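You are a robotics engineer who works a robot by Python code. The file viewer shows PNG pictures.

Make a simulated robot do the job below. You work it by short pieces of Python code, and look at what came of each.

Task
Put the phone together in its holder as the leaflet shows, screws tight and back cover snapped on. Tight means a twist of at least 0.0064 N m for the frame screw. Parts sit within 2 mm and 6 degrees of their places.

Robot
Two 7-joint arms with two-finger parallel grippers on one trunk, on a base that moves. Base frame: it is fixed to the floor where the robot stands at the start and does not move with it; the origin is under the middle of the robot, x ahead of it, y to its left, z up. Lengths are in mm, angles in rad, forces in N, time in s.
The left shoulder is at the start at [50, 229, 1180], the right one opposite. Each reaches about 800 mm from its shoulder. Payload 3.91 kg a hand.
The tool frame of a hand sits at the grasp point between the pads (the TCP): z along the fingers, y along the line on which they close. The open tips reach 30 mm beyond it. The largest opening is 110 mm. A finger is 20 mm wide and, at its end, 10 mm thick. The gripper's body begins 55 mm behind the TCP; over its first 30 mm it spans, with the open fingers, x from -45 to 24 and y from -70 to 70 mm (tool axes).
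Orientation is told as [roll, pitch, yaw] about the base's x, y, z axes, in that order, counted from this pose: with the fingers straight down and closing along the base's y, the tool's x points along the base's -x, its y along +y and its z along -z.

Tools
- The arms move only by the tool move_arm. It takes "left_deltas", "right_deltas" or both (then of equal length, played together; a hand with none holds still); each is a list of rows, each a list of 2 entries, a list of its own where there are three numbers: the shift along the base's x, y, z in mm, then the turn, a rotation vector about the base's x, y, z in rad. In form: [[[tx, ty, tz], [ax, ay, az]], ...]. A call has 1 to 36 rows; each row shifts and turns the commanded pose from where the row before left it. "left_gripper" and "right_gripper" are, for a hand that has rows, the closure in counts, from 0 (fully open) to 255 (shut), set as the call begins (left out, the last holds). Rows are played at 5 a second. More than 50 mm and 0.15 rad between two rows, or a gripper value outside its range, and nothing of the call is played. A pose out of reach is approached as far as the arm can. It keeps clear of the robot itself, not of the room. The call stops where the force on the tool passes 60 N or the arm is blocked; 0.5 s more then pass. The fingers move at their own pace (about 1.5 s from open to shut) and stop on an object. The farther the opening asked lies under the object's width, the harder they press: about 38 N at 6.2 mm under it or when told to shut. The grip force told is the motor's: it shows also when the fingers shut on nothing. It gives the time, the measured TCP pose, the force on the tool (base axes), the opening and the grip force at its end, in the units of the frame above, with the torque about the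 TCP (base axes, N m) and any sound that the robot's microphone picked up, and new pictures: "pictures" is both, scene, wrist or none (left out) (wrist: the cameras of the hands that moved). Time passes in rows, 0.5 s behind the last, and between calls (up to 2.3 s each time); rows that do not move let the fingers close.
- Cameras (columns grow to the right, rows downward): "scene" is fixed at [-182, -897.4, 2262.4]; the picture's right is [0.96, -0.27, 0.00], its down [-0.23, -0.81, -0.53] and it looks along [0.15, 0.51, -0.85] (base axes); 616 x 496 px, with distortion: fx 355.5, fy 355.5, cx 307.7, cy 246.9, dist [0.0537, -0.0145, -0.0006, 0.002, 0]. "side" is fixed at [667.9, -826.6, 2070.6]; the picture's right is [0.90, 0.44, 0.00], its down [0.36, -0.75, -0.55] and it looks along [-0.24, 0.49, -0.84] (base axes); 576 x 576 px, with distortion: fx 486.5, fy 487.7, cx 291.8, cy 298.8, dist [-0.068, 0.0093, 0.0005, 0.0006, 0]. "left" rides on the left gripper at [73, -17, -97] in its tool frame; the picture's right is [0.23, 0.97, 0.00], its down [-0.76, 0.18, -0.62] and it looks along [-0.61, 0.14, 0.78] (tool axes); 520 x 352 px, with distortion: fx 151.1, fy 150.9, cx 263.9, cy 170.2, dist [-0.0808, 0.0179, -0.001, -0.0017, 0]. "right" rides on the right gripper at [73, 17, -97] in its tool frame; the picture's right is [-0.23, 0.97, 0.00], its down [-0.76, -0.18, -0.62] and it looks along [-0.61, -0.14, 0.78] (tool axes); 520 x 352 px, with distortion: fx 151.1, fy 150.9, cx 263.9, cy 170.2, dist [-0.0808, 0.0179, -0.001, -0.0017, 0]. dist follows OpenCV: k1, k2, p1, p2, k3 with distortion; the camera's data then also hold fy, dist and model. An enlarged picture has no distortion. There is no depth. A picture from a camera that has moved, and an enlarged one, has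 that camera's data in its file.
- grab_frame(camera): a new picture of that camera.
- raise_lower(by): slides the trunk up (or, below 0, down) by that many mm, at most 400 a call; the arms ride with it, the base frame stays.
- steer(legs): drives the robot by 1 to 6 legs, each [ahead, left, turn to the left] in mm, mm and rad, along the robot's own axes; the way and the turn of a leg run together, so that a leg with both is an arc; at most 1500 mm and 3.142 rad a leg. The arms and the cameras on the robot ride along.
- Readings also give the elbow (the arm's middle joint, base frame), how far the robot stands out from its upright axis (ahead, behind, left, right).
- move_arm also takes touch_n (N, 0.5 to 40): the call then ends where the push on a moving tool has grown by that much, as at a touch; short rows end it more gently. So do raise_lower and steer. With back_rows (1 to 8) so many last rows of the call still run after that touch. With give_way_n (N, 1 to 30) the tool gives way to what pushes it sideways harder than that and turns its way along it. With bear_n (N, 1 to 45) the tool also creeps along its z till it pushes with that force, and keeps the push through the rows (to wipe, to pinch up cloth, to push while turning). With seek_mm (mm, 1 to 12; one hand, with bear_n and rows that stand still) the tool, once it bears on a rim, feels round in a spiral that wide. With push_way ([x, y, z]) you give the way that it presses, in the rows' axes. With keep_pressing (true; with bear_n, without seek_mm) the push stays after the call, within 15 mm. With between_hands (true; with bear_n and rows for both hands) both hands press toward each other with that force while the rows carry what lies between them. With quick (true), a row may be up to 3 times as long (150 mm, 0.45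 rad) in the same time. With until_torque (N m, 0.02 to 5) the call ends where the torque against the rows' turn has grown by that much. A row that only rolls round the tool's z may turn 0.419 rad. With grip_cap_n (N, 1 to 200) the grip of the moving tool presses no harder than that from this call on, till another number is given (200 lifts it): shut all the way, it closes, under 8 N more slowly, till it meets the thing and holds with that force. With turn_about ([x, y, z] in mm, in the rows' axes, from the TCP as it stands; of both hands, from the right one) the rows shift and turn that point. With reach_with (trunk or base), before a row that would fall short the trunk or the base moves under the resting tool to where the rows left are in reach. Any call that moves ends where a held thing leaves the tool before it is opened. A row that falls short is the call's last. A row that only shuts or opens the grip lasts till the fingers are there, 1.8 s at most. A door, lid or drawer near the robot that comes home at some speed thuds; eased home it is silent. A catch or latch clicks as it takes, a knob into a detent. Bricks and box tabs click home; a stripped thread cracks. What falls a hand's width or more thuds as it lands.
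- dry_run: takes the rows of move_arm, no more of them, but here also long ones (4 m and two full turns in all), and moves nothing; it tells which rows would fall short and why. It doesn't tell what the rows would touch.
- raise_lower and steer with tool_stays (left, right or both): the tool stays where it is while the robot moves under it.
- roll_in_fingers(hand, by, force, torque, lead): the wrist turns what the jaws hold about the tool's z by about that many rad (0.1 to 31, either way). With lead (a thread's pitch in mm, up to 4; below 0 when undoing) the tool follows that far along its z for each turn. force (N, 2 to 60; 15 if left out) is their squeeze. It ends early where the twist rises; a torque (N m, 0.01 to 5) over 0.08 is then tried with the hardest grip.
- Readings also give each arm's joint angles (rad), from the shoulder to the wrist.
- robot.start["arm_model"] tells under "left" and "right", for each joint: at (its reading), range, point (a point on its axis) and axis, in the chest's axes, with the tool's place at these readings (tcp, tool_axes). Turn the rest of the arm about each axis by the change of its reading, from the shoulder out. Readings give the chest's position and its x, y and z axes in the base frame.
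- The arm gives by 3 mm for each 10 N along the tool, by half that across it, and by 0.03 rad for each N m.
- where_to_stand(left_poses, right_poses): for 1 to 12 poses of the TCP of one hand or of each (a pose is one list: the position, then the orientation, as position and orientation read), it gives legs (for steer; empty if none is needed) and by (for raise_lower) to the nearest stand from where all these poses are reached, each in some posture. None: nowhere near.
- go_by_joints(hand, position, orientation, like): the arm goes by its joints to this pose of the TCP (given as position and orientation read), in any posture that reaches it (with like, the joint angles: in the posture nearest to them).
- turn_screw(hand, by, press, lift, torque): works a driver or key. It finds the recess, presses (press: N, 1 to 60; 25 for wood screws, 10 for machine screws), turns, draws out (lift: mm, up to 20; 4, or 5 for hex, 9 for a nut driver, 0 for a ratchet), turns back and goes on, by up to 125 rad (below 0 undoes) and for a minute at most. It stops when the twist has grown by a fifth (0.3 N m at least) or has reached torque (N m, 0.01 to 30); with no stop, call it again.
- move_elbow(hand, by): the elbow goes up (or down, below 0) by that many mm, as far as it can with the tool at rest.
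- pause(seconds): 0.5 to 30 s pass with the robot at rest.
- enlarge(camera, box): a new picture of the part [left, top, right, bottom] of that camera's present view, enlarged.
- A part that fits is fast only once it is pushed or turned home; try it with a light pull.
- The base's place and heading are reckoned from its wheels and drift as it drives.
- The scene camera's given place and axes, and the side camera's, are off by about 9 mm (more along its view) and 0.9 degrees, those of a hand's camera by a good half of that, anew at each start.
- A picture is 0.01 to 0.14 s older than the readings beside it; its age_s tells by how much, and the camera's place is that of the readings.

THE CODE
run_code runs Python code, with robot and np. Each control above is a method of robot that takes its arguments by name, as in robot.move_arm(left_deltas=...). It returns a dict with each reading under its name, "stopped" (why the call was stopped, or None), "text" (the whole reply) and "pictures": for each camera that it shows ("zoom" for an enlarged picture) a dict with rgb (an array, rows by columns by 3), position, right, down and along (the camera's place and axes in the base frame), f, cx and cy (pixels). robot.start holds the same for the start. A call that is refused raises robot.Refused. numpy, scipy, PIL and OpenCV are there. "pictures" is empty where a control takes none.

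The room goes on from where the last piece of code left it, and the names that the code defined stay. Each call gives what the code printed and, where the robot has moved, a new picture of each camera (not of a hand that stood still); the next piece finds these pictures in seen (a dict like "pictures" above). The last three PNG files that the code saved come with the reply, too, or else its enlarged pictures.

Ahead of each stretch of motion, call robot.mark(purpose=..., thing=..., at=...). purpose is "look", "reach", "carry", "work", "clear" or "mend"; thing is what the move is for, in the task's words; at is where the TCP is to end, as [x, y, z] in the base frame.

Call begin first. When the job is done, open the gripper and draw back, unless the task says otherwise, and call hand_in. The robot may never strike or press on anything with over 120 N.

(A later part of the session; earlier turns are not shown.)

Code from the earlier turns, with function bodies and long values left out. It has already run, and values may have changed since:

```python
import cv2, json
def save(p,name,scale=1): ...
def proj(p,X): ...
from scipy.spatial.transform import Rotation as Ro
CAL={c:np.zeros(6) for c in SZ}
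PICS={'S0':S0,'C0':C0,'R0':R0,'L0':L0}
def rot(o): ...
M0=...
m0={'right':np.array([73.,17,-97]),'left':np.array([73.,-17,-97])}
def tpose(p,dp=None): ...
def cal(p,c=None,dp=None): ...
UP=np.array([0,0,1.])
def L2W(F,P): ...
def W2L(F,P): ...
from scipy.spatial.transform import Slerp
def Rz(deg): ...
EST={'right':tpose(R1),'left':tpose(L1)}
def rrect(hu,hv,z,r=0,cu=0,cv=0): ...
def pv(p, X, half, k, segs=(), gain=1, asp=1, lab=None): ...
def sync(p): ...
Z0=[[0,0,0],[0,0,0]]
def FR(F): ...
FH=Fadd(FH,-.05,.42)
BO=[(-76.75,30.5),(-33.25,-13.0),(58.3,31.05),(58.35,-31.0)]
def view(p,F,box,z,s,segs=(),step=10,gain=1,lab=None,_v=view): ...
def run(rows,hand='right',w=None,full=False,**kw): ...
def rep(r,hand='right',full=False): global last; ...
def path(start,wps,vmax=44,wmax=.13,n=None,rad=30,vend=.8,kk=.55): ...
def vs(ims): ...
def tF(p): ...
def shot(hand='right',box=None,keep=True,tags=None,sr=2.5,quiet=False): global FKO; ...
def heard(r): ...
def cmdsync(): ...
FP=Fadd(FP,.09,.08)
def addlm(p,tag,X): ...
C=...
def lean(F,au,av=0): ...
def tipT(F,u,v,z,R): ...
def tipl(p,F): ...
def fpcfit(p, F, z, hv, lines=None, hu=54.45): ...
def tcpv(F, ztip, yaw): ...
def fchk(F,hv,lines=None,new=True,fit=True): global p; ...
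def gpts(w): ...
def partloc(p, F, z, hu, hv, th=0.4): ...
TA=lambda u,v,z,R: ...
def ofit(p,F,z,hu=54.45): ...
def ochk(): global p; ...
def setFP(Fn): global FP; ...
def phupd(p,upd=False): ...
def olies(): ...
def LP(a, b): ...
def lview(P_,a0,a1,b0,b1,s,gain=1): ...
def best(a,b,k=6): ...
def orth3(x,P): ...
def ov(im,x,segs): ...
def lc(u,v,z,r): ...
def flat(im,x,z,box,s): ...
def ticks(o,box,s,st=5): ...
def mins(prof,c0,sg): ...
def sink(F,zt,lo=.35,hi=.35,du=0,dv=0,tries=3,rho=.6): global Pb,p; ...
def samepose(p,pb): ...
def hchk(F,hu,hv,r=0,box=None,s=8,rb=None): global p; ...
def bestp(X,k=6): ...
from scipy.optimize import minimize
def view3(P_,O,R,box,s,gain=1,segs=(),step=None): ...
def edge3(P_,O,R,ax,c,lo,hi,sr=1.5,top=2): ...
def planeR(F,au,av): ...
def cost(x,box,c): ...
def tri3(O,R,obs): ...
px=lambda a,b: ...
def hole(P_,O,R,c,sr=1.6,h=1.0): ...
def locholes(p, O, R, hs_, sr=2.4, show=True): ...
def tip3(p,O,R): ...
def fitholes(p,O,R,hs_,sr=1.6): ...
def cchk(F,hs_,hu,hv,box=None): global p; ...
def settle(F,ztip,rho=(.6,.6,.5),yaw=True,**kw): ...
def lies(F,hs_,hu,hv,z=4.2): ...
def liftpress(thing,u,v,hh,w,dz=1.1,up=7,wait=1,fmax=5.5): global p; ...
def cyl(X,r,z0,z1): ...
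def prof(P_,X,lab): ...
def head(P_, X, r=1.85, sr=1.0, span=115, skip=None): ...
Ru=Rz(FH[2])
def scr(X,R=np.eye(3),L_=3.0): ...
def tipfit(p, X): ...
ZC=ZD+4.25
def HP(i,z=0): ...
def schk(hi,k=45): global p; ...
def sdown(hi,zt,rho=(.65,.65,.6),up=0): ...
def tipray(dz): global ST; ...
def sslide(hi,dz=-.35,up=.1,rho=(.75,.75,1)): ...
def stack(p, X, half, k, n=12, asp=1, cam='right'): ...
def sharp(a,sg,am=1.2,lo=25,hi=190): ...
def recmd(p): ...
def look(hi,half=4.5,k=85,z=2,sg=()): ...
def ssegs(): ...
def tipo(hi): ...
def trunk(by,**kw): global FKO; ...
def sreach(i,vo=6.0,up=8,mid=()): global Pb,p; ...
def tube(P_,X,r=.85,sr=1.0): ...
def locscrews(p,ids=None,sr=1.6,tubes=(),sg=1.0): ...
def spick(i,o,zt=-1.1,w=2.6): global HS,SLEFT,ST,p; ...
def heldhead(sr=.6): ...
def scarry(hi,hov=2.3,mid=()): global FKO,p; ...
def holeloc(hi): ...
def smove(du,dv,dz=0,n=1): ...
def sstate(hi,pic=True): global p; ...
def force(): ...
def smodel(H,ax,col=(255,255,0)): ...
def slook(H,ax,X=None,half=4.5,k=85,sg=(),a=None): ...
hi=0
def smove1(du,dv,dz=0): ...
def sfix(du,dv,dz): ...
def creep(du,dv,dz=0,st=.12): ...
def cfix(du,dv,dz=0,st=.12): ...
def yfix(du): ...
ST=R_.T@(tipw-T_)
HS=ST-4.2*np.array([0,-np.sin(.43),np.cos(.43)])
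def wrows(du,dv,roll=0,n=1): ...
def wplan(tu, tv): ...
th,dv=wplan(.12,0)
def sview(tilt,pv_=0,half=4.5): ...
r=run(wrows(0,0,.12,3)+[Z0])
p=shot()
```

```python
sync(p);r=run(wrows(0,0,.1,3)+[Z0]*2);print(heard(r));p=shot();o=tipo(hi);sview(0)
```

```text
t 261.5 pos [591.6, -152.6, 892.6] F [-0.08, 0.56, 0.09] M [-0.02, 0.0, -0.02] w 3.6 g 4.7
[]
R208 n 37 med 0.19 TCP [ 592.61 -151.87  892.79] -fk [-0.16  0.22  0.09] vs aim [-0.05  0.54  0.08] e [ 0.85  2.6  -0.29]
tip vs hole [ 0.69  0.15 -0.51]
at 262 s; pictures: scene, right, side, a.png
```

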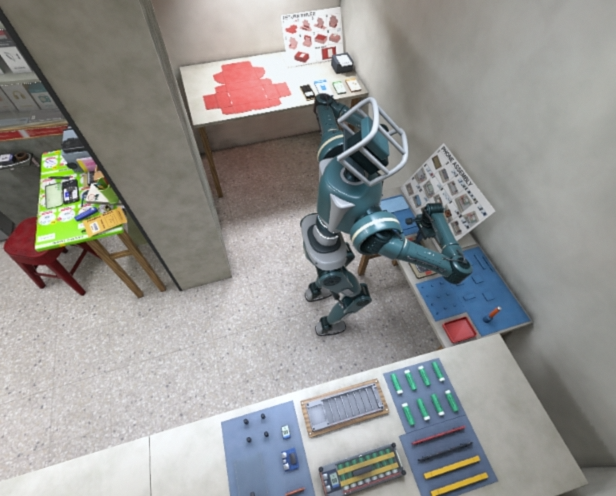

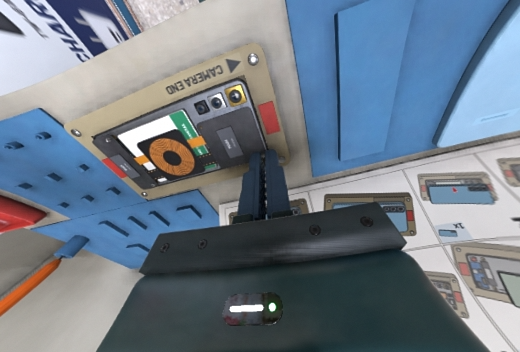

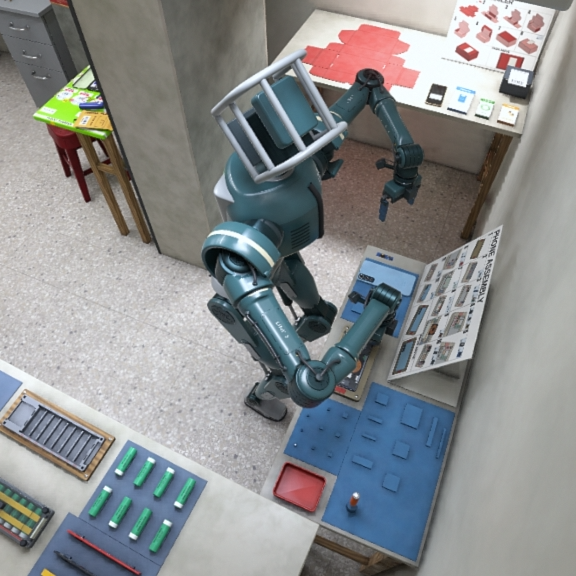

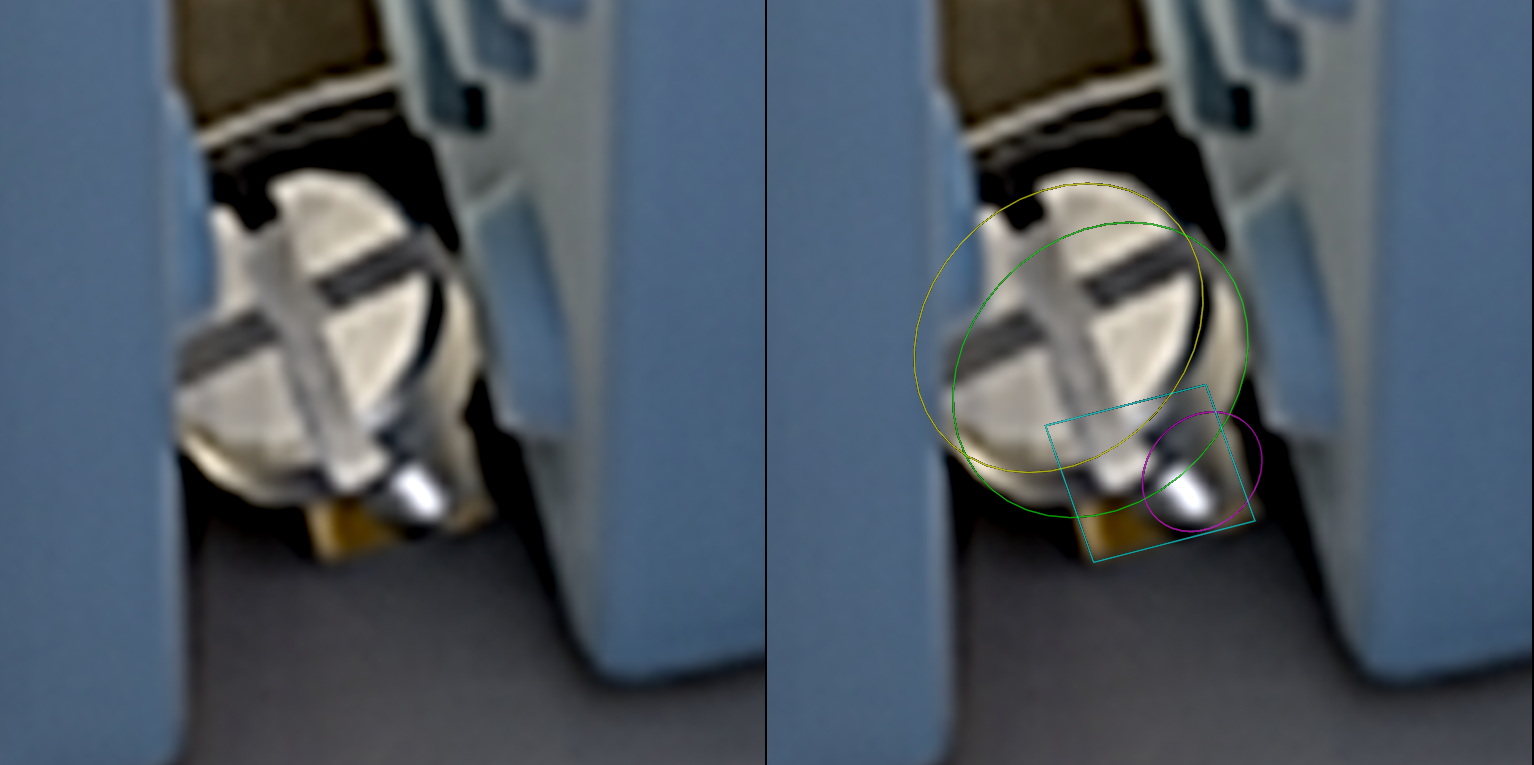

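```python
sync(p);r=run(wrows(0,0,.11,3)+[Z0]*2);print(heard(r));p=shot();o=tipo(hi);sview(0)
```

```text
t 262.6 pos [591.5, -153.8, 891.8] F [-0.66, -0.18, 1.92] M [-0.02, 0.08, 0.0] w 3.6 g 4.0
[]
R209 n 38 med 0.26 TCP [ 592.67 -152.87  892.48] -fk [-0.23  0.54  0.57] vs aim [ 0.05 -1.   -0.31] e [ 0.91  1.6  -0.59]
tip vs hole [ 2.48  0.24 -0.8 ]
at 263 s; pictures: scene, right, side, a.png
```

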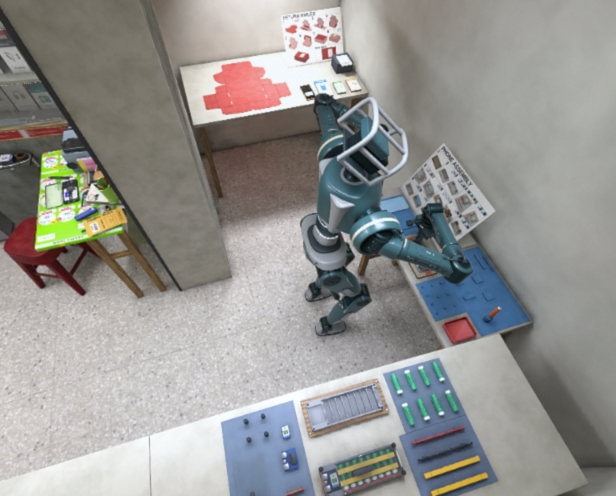

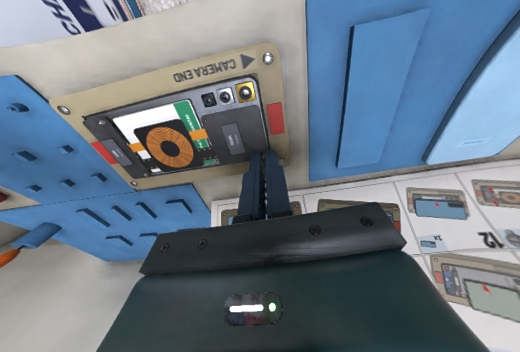

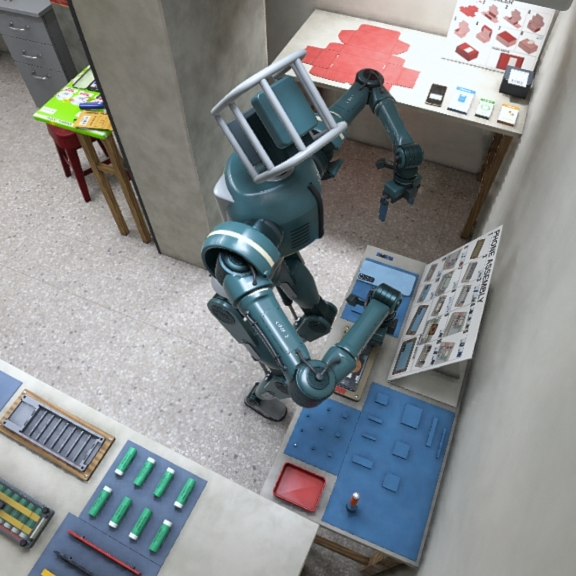

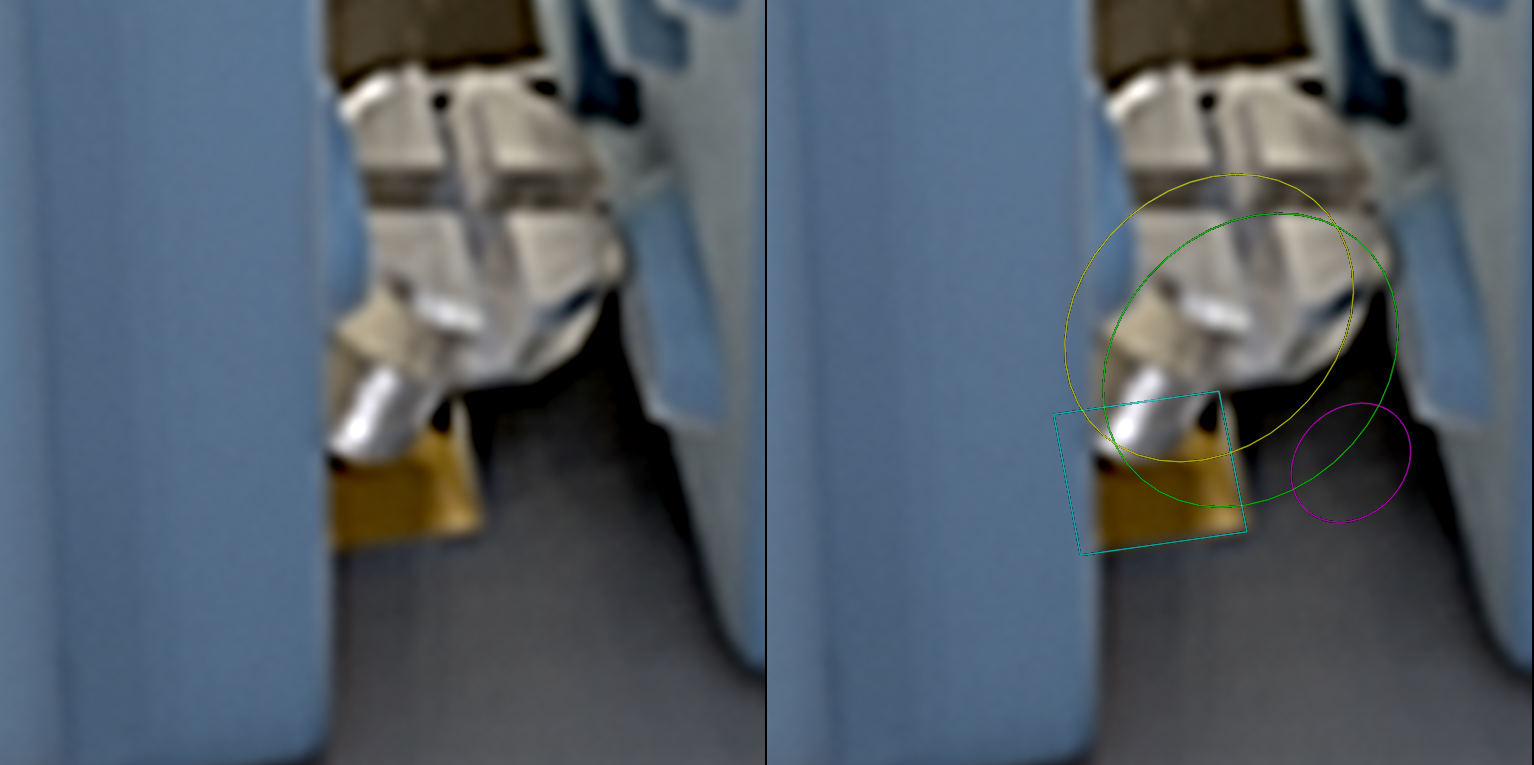

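```python
print(CAL['left'],m0['left'],M0['left'],EST['left'])
q=PICS['R205'];im=view(q,FH,(-260,260,-200,60),842,2.5,step=20);save(im,'a.png')
print([k for k in PICS if k[0]=='L'])
```

```text
[ 3.22 -3.51  0.79 -0.   -0.   -0.  ] [ 73. -17. -97.] [[ 0.23 -0.76 -0.61]
 [ 0.97  0.18  0.14]
 [-0.   -0.62  0.78]] (array([500., 265., 960.]), array([[-0.88,  0.47, -0.  ],
       [ 0.47,  0.88,  0.  ],
       [-0.  , -0.  , -1.  ]]))
['L0', 'L1', 'L3', 'L11']
at 263 s; pictures: a.png
```

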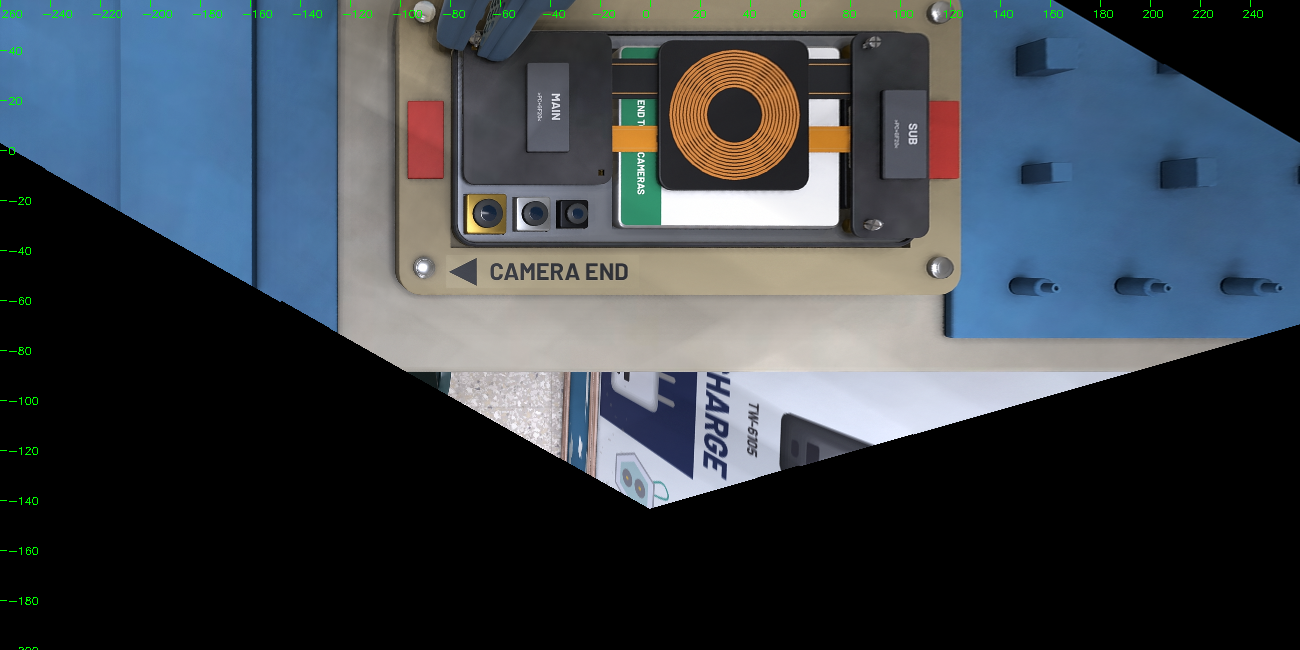

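```python
print(robot.start['pictures']['left'].keys())
L=robot.grab_frame(camera='left')['pictures']['left'];save(L,'a.png',2)
```

```text
dict_keys(['position', 'right', 'down', 'along', 'f', 'cx', 'cy', 'fy', 'dist', 'model', 'age_s', 'rgb'])
at 263 s; pictures: a.png
```

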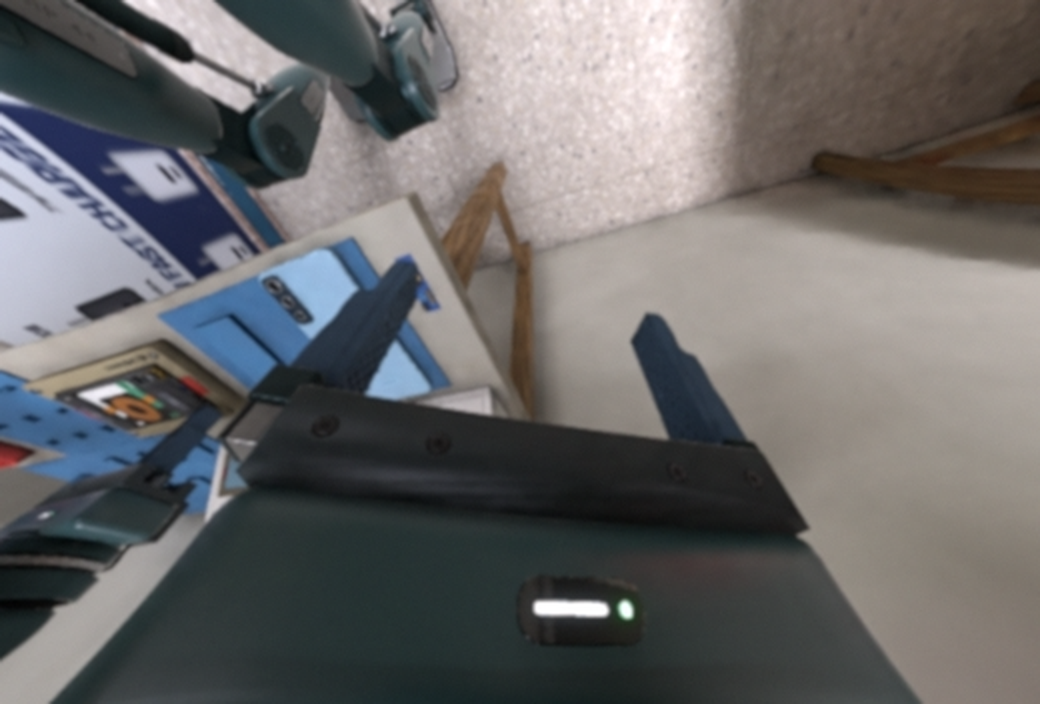

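```python
from scipy.spatial import cKDTree
from matplotlib.path import Path as MP
GL=gpts(0)*[1,-1,1];GLs=GL[::5];GR=gpts(10)
def rpts(T,R): return T+GR@R.T
RT=[tpose(p)]+[(HP(1,z)-Ru@np.array([6,0,32.6]),Rz(2.7+a)) for z in(0,12) for a in(-12,12)]+[(np.array([551,-198,905.])*s+np.array([524,-500,905.])*(1-s),Ru) for s in(.9,.8,.7,.6)]+[(np.array([551,-198,905.])*s+np.array([592,-153,905.])*(1-s),Ru) for s in(.5,)]
tree=cKDTree(np.vstack([rpts(*a) for a in RT]))
body=MP([(20,352),(118,238),(108,215),(150,188),(225,200),(240,140),(285,140),(300,205),(382,218),(408,265),(465,352)])
def lpose(x):
    R=Ro.from_rotvec([x[4],x[5],0]).as_matrix()@Rz(x[3]);return np.array(x[:3])-R@(m0['left']+CAL['left'][:3]),R
def leval(x,tg=(0,1),v=False):
    T,R=lpose(x);P=T+GLs@R.T;Q=W2L(FH,P)
    dt=np.hypot(np.maximum(-88.5-Q[:,1],0),np.maximum(P[:,2]-842,0)).min();dh=np.hypot(np.maximum(-62-Q[:,1],0),np.maximum(P[:,2]-866,0)).min();dr=tree.query(P)[0].min();db=np.hypot(P[:,0]-217,(P[:,1]+61)*.7).min()
    Rc=R@M0['left'];q=dict(L,position=np.array(x[:3]),right=Rc[:,0],down=Rc[:,1],along=Rc[:,2]);pen=0;res=[]
    for i in tg:
        X=HP(i,1);d=X-q['position'];D=np.linalg.norm(d);el=np.degrees(np.arcsin(-d[2]/D));az=np.degrees(np.arctan2(d[1],d[0]))
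        if d@Rc[:,2]<.3*D: return 1e3
        uv=proj(q,[X,X+[0,0,1],X+[0,1,0],X+[0,0,12],X+[0,-20,0],X+[0,20,0]]);mg=np.sqrt(np.linalg.norm(uv[1]-uv[0])*np.linalg.norm(uv[2]-uv[0]));res.append((round(D),round(el),round(az),uv[0].round(),round(mg,2)))
        pen+=5*body.contains_points(uv).sum()+np.maximum(np.abs(uv-[260,176])-[235,150],0).sum()*.1+max(el-22,0)*.1+max(10-el,0)*.1+max(abs(az-(12 if i==0 else 3))-8,0)*.1+1/mg
    pen+=max(16-dt,0)*.2+max(16-dh,0)*.2+max(28-dr,0)*.2+max(140-db,0)*.1+(x[4]**2+x[5]**2)*.3
    if v: print(np.round(x,2),'T',T.round(),'table %.0f holder %.0f right %.0f body %.0f'%(dt,dh,dr,db),res,round(pen,2))
    return pen
rng=np.random.default_rng(0);C=[]
for k in range(2500):
    x=np.r_[rng.uniform([370,-215,885],[440,-180,930]),rng.uniform(-110,110),rng.uniform(-.7,.7,2)];C.append((leval(x),x))
C.sort(key=lambda a:a[0]);S=[]
for c,x in C[:10]:
    r=minimize(leval,x,method='Nelder-Mead',options=dict(maxfev=350,initial_simplex=np.vstack([x,x+np.diag([10,10,8,8,.1,.1])])));S.append(r.x);leval(r.x,v=True)
```

```text
Traceback (most recent call last):
  File "code226", line 2, in <module>
    from matplotlib.path import Path as MP
ModuleNotFoundError: No module named 'matplotlib'
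at 263 s; pictures: none, as the robot has not moved
```

```python
GL=gpts(0)*[1,-1,1];GLs=GL[::5];GR=gpts(10)
def rpts(T,R): return T+GR@R.T
RT=[tpose(p)]+[(HP(1,z)-Ru@np.array([6,0,32.6]),Rz(2.7+a)) for z in(0,12) for a in(-12,12)]+[(np.array([551,-198,905.])*s+np.array([524,-500,905.])*(1-s),Ru) for s in(.9,.8,.7,.6)]+[(np.array([551,-198,905.])*s+np.array([592,-153,905.])*(1-s),Ru) for s in(.5,)]
tree=cKDTree(np.vstack([rpts(*a)[::3] for a in RT]))
body=np.array([(20,352),(118,238),(108,215),(150,188),(225,200),(240,140),(285,140),(300,205),(382,218),(408,265),(465,352)],np.float32)
def lpose(x):
    R=Ro.from_rotvec([x[4],x[5],0]).as_matrix()@Rz(x[3]);return np.array(x[:3])-R@(m0['left']+CAL['left'][:3]),R
def leval(x,tg=(0,1),v=False):
    T,R=lpose(x);P=T+GLs@R.T;Q=(P-[FH[0],FH[1],0])@FR(FH)
    dt=np.hypot(np.maximum(-88.5-Q[:,1],0),np.maximum(P[:,2]-842,0)).min();dh=np.hypot(np.maximum(-62-Q[:,1],0),np.maximum(P[:,2]-866,0)).min();dr=min(tree.query(P,distance_upper_bound=45)[0].min(),45);db=np.hypot(P[:,0]-217,(P[:,1]+61)*.7).min()
    Rc=R@M0['left'];q=dict(L,position=np.array(x[:3]),right=Rc[:,0],down=Rc[:,1],along=Rc[:,2]);pen=0;res=[]
    for i in tg:
        X=HP(i,1);d=X-q['position'];D=np.linalg.norm(d);el=np.degrees(np.arcsin(-d[2]/D));az=np.degrees(np.arctan2(d[1],d[0]))
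        if d@Rc[:,2]<.3*D: return 1e3
        uv=proj(q,np.array([X,X+[0,0,1],X+[0,1,0],X+[0,0,12],X+[0,-20,0],X+[0,20,0]]));mg=np.sqrt(np.linalg.norm(uv[1]-uv[0])*np.linalg.norm(uv[2]-uv[0]));res.append((round(D),round(el),round(az),uv[0].round(),round(float(mg),2)))
        pen+=sum(max(cv2.pointPolygonTest(body,(float(a),float(b)),True)+5,0)*.1 for a,b in uv)+np.maximum(np.abs(uv-[260,176])-[235,150],0).sum()*.1+max(el-22,0)*.1+max(10-el,0)*.1+max(abs(az-(12 if i==0 else 3))-8,0)*.1+1/min(mg,3)
    pen+=max(16-dt,0)*.2+max(16-dh,0)*.2+max(28-dr,0)*.2+max(140-db,0)*.1+(x[4]**2+x[5]**2)*.3
    if v: print(np.round(x,2),'T',T.round(),'table %.0f holder %.0f right %.0f body %.0f'%(dt,dh,dr,db),res,round(pen,2))
    return pen
rng=np.random.default_rng(0);C=[]
for k in range(1500):
    x=np.r_[rng.uniform([370,-215,885],[440,-180,930]),rng.uniform(-110,110),rng.uniform(-.7,.7,2)];C.append((leval(x),x))
C.sort(key=lambda a:a[0]);S=[]
for c,x in C[:10]:
    r=minimize(leval,x,method='Nelder-Mead',options=dict(maxfev=300,initial_simplex=np.vstack([x,x+np.diag([10,10,8,8,.1,.1])])));S.append(r.x);leval(r.x,v=True)
```

```text
[ 394.31 -204.6   920.75 -115.13    0.73   -0.4 ] T [ 427. -198.  801.] table 16 holder 37 right 41 body 174 [(208, 16, 15, array([460.,  49.]), 1.87), (162, 21, 3, array([450., 113.]), 1.85)] 1.29
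[ 374.69 -192.29  926.8  -101.77    0.33   -0.4 ] T [ 420. -237.  820.] table 31 holder 53 right 28 body 157 [(225, 16, 11, array([464.,  60.]), 1.93), (182, 20, -2, array([421., 119.]), 1.39)] 1.32
[ 376.07 -183.67  901.34 -102.06    0.33   -0.51] T [ 432. -229.  800.] table 16 holder 43 right 45 body 154 [(216, 10, 8, array([463.,  64.]), 1.97), (174, 13, -5, array([427., 126.]), 1.51)] 1.28
[ 398.13 -185.36  922.89 -112.78    0.57   -0.41] T [ 433. -200.  805.] table 16 holder 31 right 28 body 172 [(201, 17, 10, array([460.,  59.]), 1.93), (159, 22, -5, array([436., 129.]), 1.66)] 1.27
[ 398.81 -192.1   922.49 -119.26    0.72   -0.43] T [ 429. -186.  802.] table 16 holder 36 right 35 body 169 [(201, 17, 12, array([459.,  50.]), 1.92), (158, 22, -2, array([452., 118.]), 1.9)] 1.26
[ 393.31 -194.95  918.31 -119.88    0.76   -0.46] T [ 426. -183.  799.] table 16 holder 41 right 43 body 165 [(206, 16, 12, array([460.,  49.]), 1.88), (162, 20, -1, array([460., 114.]), 1.99)] 1.27
[ 382.47 -198.65  909.35 -103.2     0.46   -0.45] T [ 433. -228.  800.] table 16 holder 37 right 39 body 167 [(214, 12, 13, array([461.,  58.]), 1.94), (169, 16, 0, array([431., 119.]), 1.59)] 1.27
[ 384.28 -190.5   910.6  -106.32    0.46   -0.46] T [ 432. -219.  799.] table 17 holder 38 right 41 body 167 [(211, 13, 11, array([461.,  58.]), 1.95), (168, 16, -3, array([432., 122.]), 1.6)] 1.27
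[ 390.51 -184.43  926.85   57.37   -0.47   -0.02] T [ 417. -161.  807.] table 16 holder 22 right 29 body 140 [(209, 18, 9, array([ 59., 251.]), 1.72), (168, 22, -5, array([ 59., 187.]), 1.95)] 1.19
[ 377.98 -187.57  902.5  -104.22    0.4    -0.51] T [ 432. -225.  797.] table 16 holder 42 right 45 body 158 [(215, 11, 10, array([462.,  59.]), 1.96), (172, 13, -4, array([431., 123.]), 1.57)] 1.27
at 263 s; pictures: none, as the robot has not moved
```

```python
x=S[8].copy();x[1]=-195;x[2]=920
r=minimize(lambda x:leval(x)+.002*(x[1]+197)**2+.002*(x[2]-918)**2,x,method='Nelder-Mead',options=dict(maxfev=600,initial_simplex=np.vstack([x,x+np.diag([10,10,8,8,.1,.1])])));XL=r.x;leval(XL,v=True)
TL,RL=lpose(XL);EST['left']=(np.array(last['left_position']),rot(last['left_orientation']))
Rm=Slerp([0,1],Ro.from_matrix(np.array([EST['left'][1],RL])))
lrows=path(EST['left'],[([430,170,950],Rm(.3).as_matrix()),([400,20,860],Rm(.75).as_matrix()),(TL+[-12,45,0],RL),(TL,None)],rad=60)
def lclear(rows,start):
    T,R=start;o=[]
    for d,a in rows:
        T=T+d;R=Ro.from_rotvec(a).as_matrix()@R;P=T+GLs@R.T;Q=(P-[FH[0],FH[1],0])@FR(FH)
        o.append((np.hypot(np.maximum(-88.5-Q[:,1],0),np.maximum(P[:,2]-842,0)).min(),np.hypot(np.maximum(-62-Q[:,1],0),np.maximum(P[:,2]-866,0)).min(),min(cKDTree(rpts(*tpose(p))[::3]).query(P)[0].min(),99),np.hypot(P[:,0]-217,(P[:,1]+61)*.7).min()))
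    print(np.array(o).round().T)
lclear(lrows,EST['left']);print(len(lrows));print(robot.dry_run(left_deltas=lrows)['text'])
```

```text
[ 387.58 -187.77  928.22   56.54   -0.53   -0.  ] T [ 413. -172.  807.] table 16 holder 24 right 28 body 140 [(213, 18, 10, array([ 58., 265.]), 1.77), (171, 22, -4, array([ 64., 201.]), 1.85)] 1.27
[[ 98.  96.  91.  85.  76.  68.  59.  50.  46.  44.  44.  40.  28.  23.  18.  17.  16.  16.  16.]
 [ 74.  72.  67.  63.  63.  63.  61.  61.  64.  56.  47.  45.  37.  32.  28.  26.  24.  24.  24.]
 [ 99.  99.  99.  99.  99.  99.  99.  99.  99.  99.  99.  99.  84.  62.  47.  38.  33.  32.  31.]
 [291. 278. 256. 227. 200. 177. 159. 145. 132. 118. 110. 111. 121. 128. 132. 137. 139. 140. 140.]]
19
left hand would fall short: row 4, 5, 6, 8 (row 4: joint 4 at its end (1 is at the shoulder); short by 23.0 mm and 0.087 rad; another posture of the arm reaches the last pose; with reach_with the robot looks for a place from which the rows are in reach)
at 263 s; pictures: scene, side
```

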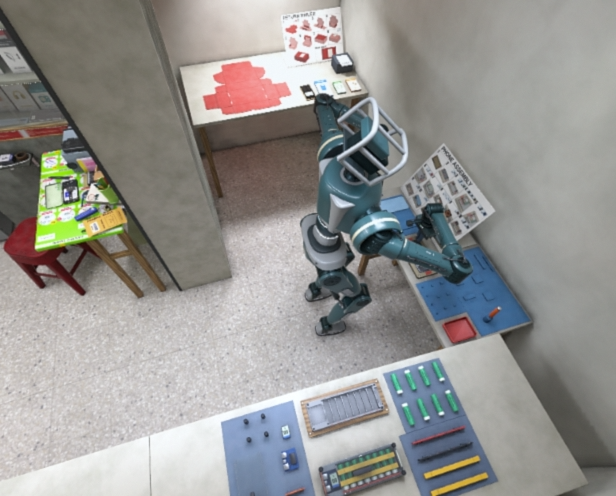

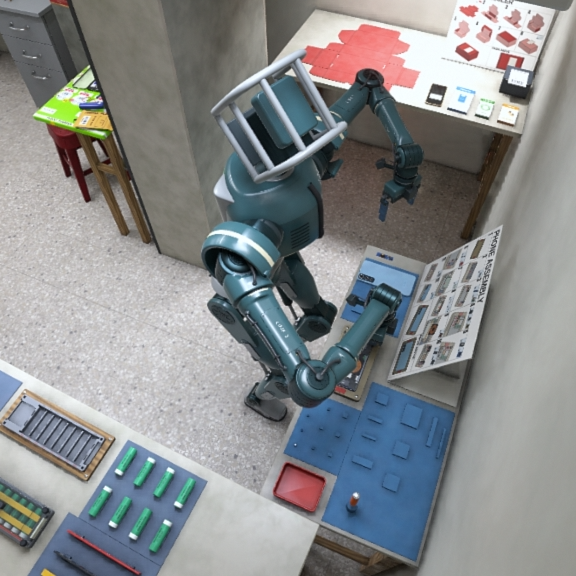

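```python
for wp in [[([505,150,925],Rm(.15).as_matrix()),([470,30,905],Rm(.45).as_matrix()),([415,-60,870],Rm(.8).as_matrix()),(TL+[-6,40,4],RL),(TL,None)],
           [([490,150,915],Rm(.2).as_matrix()),([440,40,900],Rm(.5).as_matrix()),([408,-50,845],Rm(.8).as_matrix()),(TL+[-6,40,2],RL),(TL,None)]]:
    lrows=path(EST['left'],wp,rad=60);lclear(lrows,EST['left']);print(len(lrows));print(robot.dry_run(left_deltas=lrows)['text'])
```

```text
[[ 96.  90.  78.  64.  52.  44.  38.  32.  25.  22.  26.  32.  35.  24.  20.  18.  17.  16.  16.]
 [ 72.  66.  54.  40.  28.  20.  14.  15.  21.  32.  44.  45.  40.  31.  27.  25.  24.  24.  24.]
 [ 99.  99.  99.  99.  99.  99.  99.  99.  99.  87.  74.  65.  60.  58.  47.  38.  34.  32.  31.]
 [292. 282. 265. 245. 223. 202. 186. 173. 158. 143. 131. 126. 129. 135. 135. 138. 139. 140. 140.]]
19
every row is in reach
[[ 96.  88.  74.  57.  45.  37.  31.  28.  26.  28.  35.  34.  26.  21.  18.  17.  16.  16.  16.]
 [ 72.  64.  50.  33.  21.  16.  23.  33.  42.  47.  39.  37.  34.  28.  26.  25.  24.  24.  24.]
 [ 99.  99.  99.  99.  99.  99.  99.  99.  99.  99.  91.  79.  70.  53.  43.  36.  33.  31.  31.]
 [291. 280. 261. 237. 214. 190. 168. 152. 137. 125. 118. 120. 129. 133. 136. 139. 140. 140. 140.]]
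19
every row is in reach
at 263 s; pictures: scene, side
```

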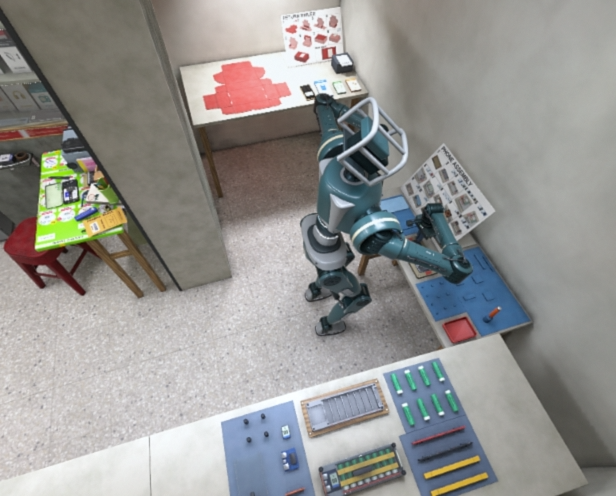

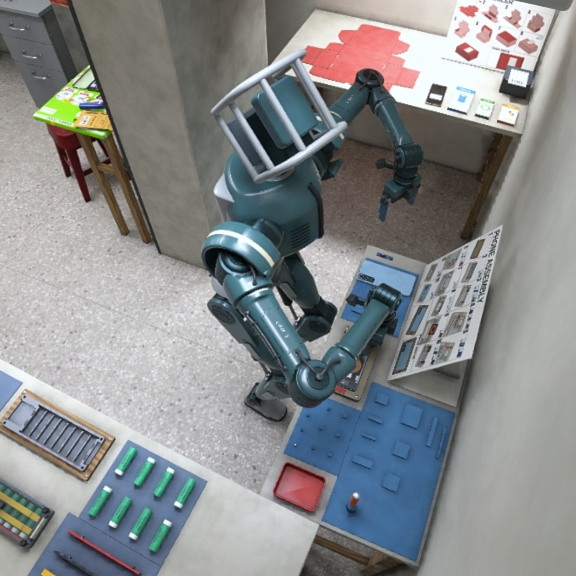

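```python
wp=[([502,150,935],Rm(.15).as_matrix()),([466,30,915],Rm(.45).as_matrix()),([413,-60,872],Rm(.8).as_matrix()),(TL+[-7,40,4],RL),(TL+[-2,0,0],None)]
lrows=path(EST['left'],wp,rad=60);lclear(lrows,EST['left']);t=robot.dry_run(left_deltas=lrows)['text'];print(t)
if 'every row' in t:
    robot.mark(purpose='look',thing='screw',at=TL.tolist());r=run(lrows,hand='left',w=0);print(r['right_position'],r['right_force'],r['right_gripper_width'],r['chest position'])
    L=robot.grab_frame(camera='left')['pictures']['left'];save(L,'a.png',2)
```

```text
[[ 97.  91.  82.  70.  61.  53.  47.  40.  33.  29.  31.  35.  36.  25.  20.  18.  17.  17.  17.]
 [ 73.  67.  58.  46.  37.  29.  25.  24.  28.  37.  49.  47.  42.  32.  28.  27.  26.  26.  26.]
 [ 99.  99.  99.  99.  99.  99.  99.  99.  99.  86.  73.  66.  61.  57.  47.  39.  35.  34.  33.]
 [291. 281. 263. 242. 219. 198. 181. 168. 154. 139. 128. 124. 128. 134. 133. 137. 137. 138. 138.]]
every row is in reach
t 266.7 pos [410.1, -173.9, 807.4] F [-0.6, 0.8, 0.4] M [-0.01, -0.02, -0.09] w 0.2 g 29.7
[594.1, -153.9, 893.1] [0.8, 0.4, 1.8] 3.6 [217.7, -58.2, 1188.8]
at 267 s; pictures: scene, left, side, a.png
```

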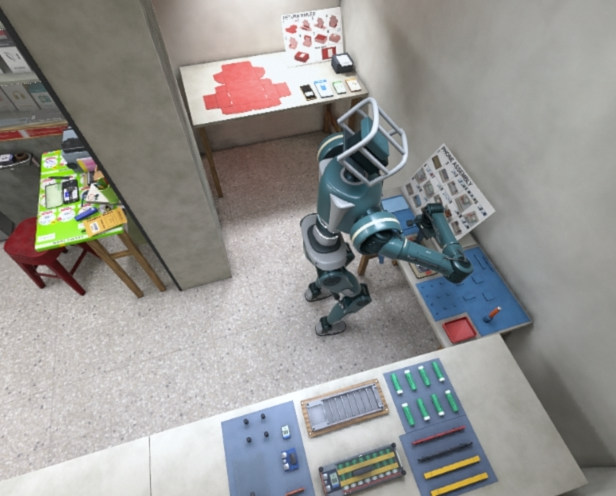

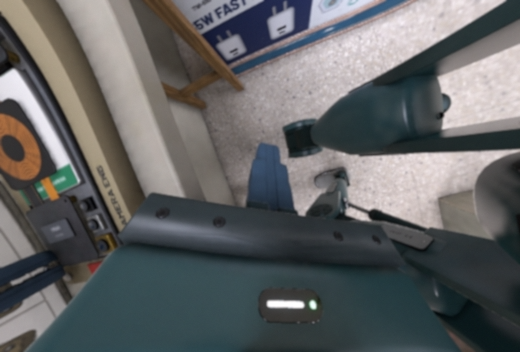

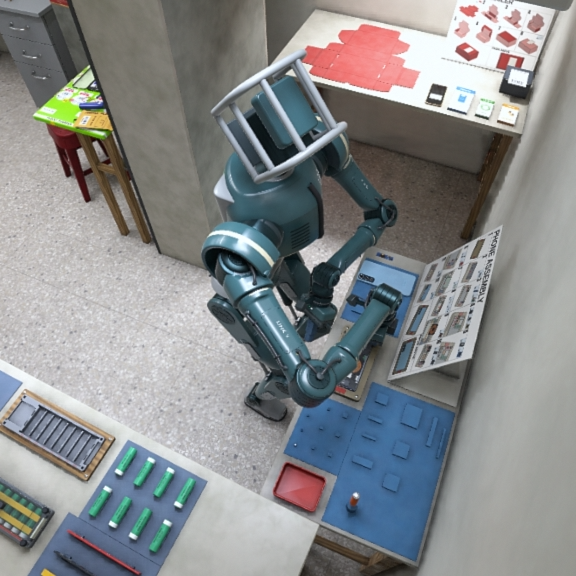

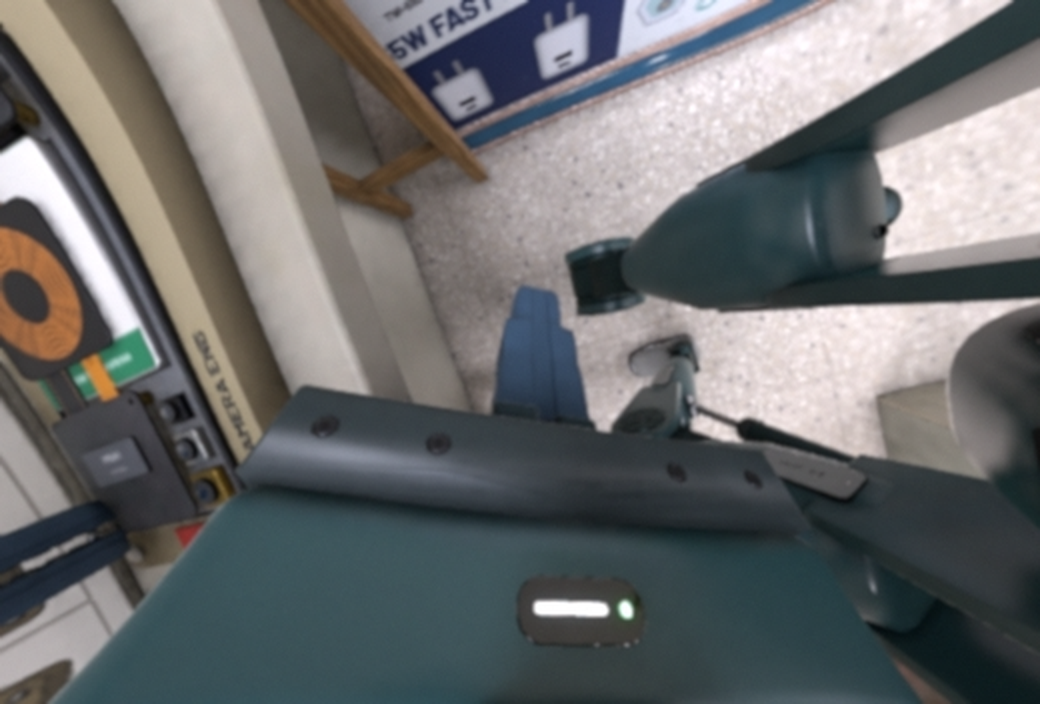

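```python
def lgrab(dp=None):
    g=robot.grab_frame(camera='left')['pictures']['left'];Rc=np.c_[g['right'],g['down'],g['along']];TR=Rc@M0['left'].T;U,_,V=np.linalg.svd(TR);TR=U@V
    return dict(g,cam='left',Tp=g['position']-TR@m0['left'],TR=TR,dp=np.zeros(6) if dp is None else dp.copy())
pl=lgrab();print(pl['Tp'],last['left_position'])
def lz(box):
    z=robot.enlarge(camera='left',box=box)['pictures']['zoom'];return dict(z,cam='left',Tp=pl['Tp'],TR=pl['TR'],dp=pl['dp'])
z=lz([12,228,99,287]);z2=lz([10,170,140,258])
save(vs([cv2.resize(z['rgb'],None,fx=2,fy=2,interpolation=cv2.INTER_CUBIC),cv2.resize(z2['rgb'],None,fx=2,fy=2,interpolation=cv2.INTER_CUBIC)]),'b.png')
p=shot();o=tipo(hi);sview(0)
```

```text
[ 410.76 -173.83  809.03] [410.1, -173.9, 807.4]
R210 n 37 med 0.26 TCP [ 593.72 -153.02  892.49] -fk [ 0.64 -0.52 -0.21] vs aim [ 1.11 -1.15 -0.3 ] e [ 1.96  1.45 -0.59]
tip vs hole [ 2.68  1.35 -0.8 ]
at 267 s; pictures: b.png, a.png
```

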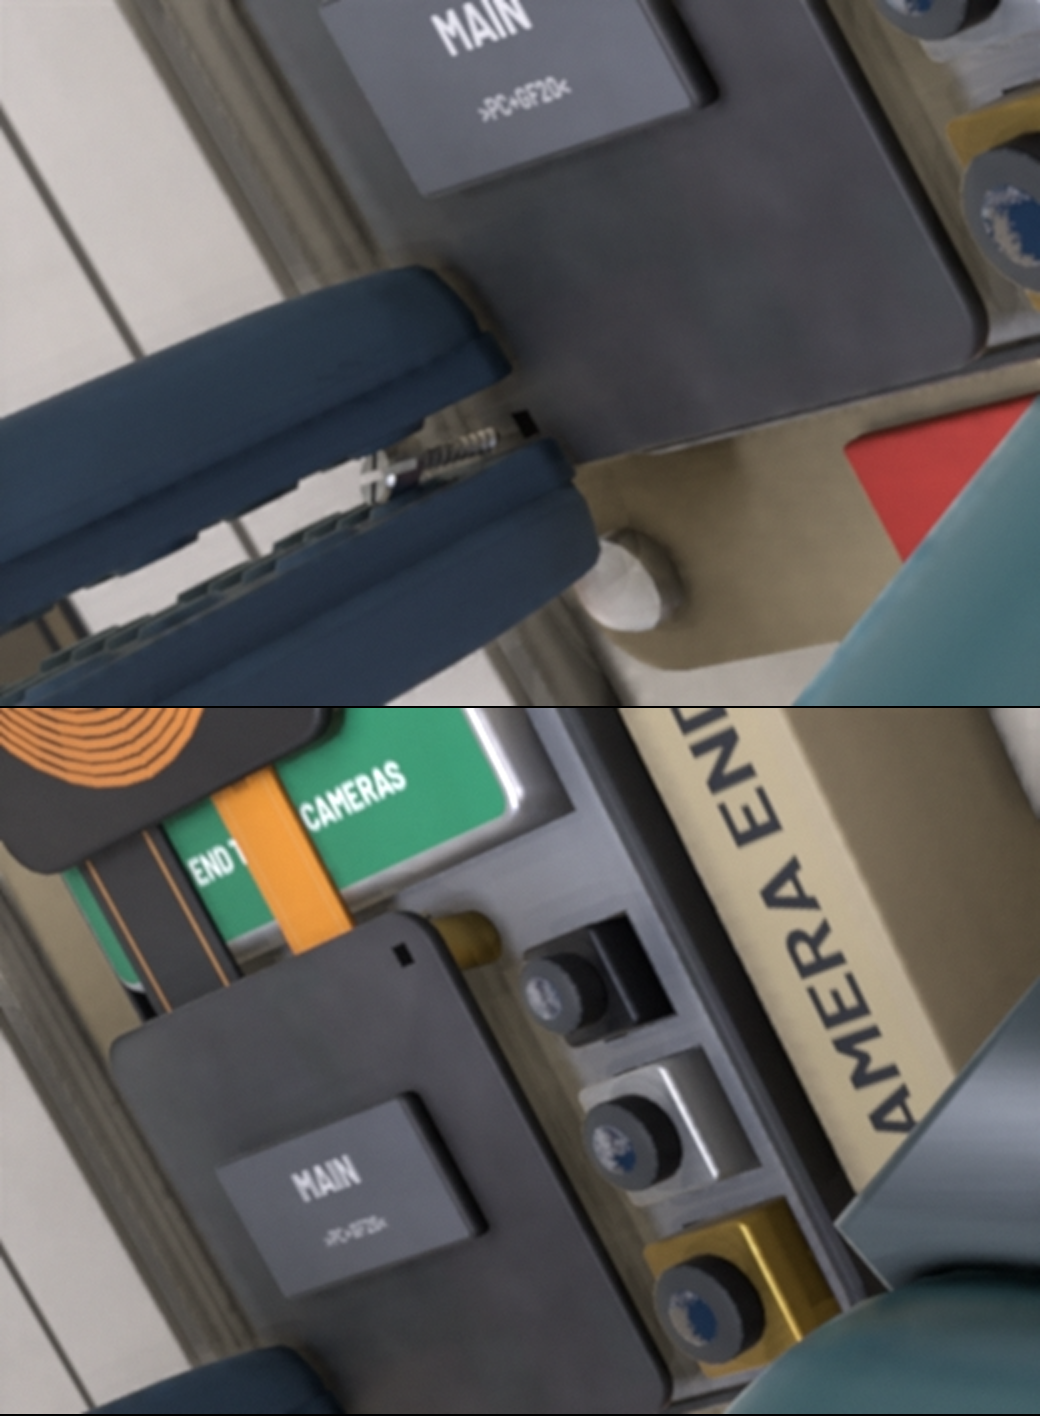

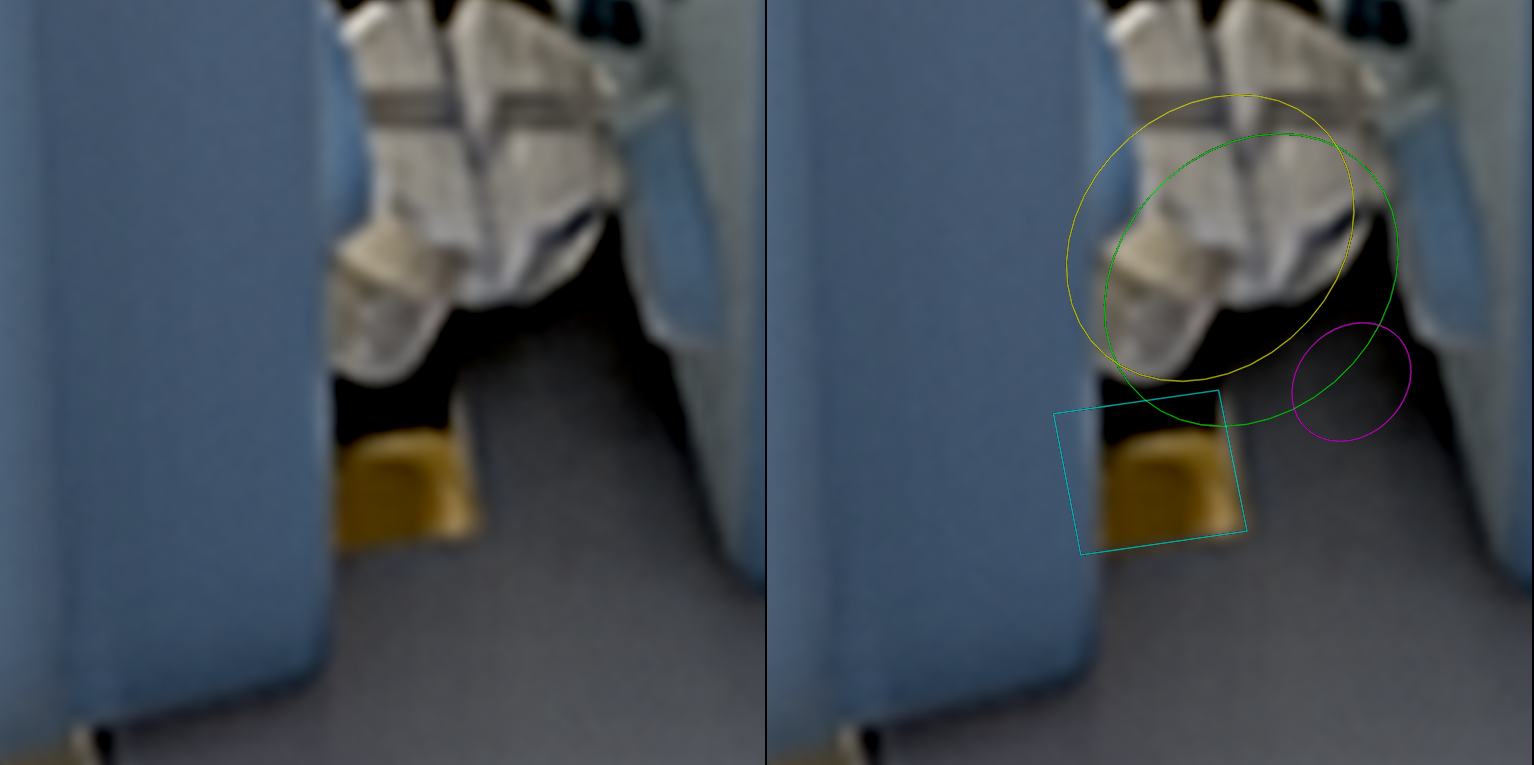

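```python
def lstack(X,half=5,k=75,n=10):
    u,v=proj(cal(pl),X)[0];acc=[]
    for i in range(n):
        w=int(np.random.choice([65,78,87]));h=int(w*352/520);x0=max(int(u-w/2+np.random.randint(-3,4)),0);y0=min(int(v-h/2+np.random.randint(-2,3)),352-h)
        acc.append(pv(lz([x0,y0,x0+w,y0+h]),X,half,k,(),1,1).astype(np.float32))
    return np.mean(acc,0)
def pv2w(P_,X,half,k,px):
    q=cal(P_);d=X-q['position'];d/=np.linalg.norm(d);a=np.cross(d,UP);a/=np.linalg.norm(a);b=np.cross(d,a);return X+(px[0]/k-half)*a+(px[1]/k-half)*b
def w2pv(P_,X,half,k,Y):
    q=cal(P_);d=X-q['position'];D=np.linalg.norm(d);d/=D;a=np.cross(d,UP);a/=np.linalg.norm(a);b=np.cross(d,a);Y=np.atleast_2d(Y)-q['position'];Y=Y*(D/(Y@d))[:,None];return np.c_[Y@a*k+half*k,Y@b*k+half*k]
a=lstack(HP(0,2),9,40);save(sharp(a,5,.8,10,150).astype(np.uint8),'a.png');print(w2pv(pl,HP(0,2),9,40,HP(0)))
```

```text
[[360.   435.99]]
at 267 s; pictures: a.png
```

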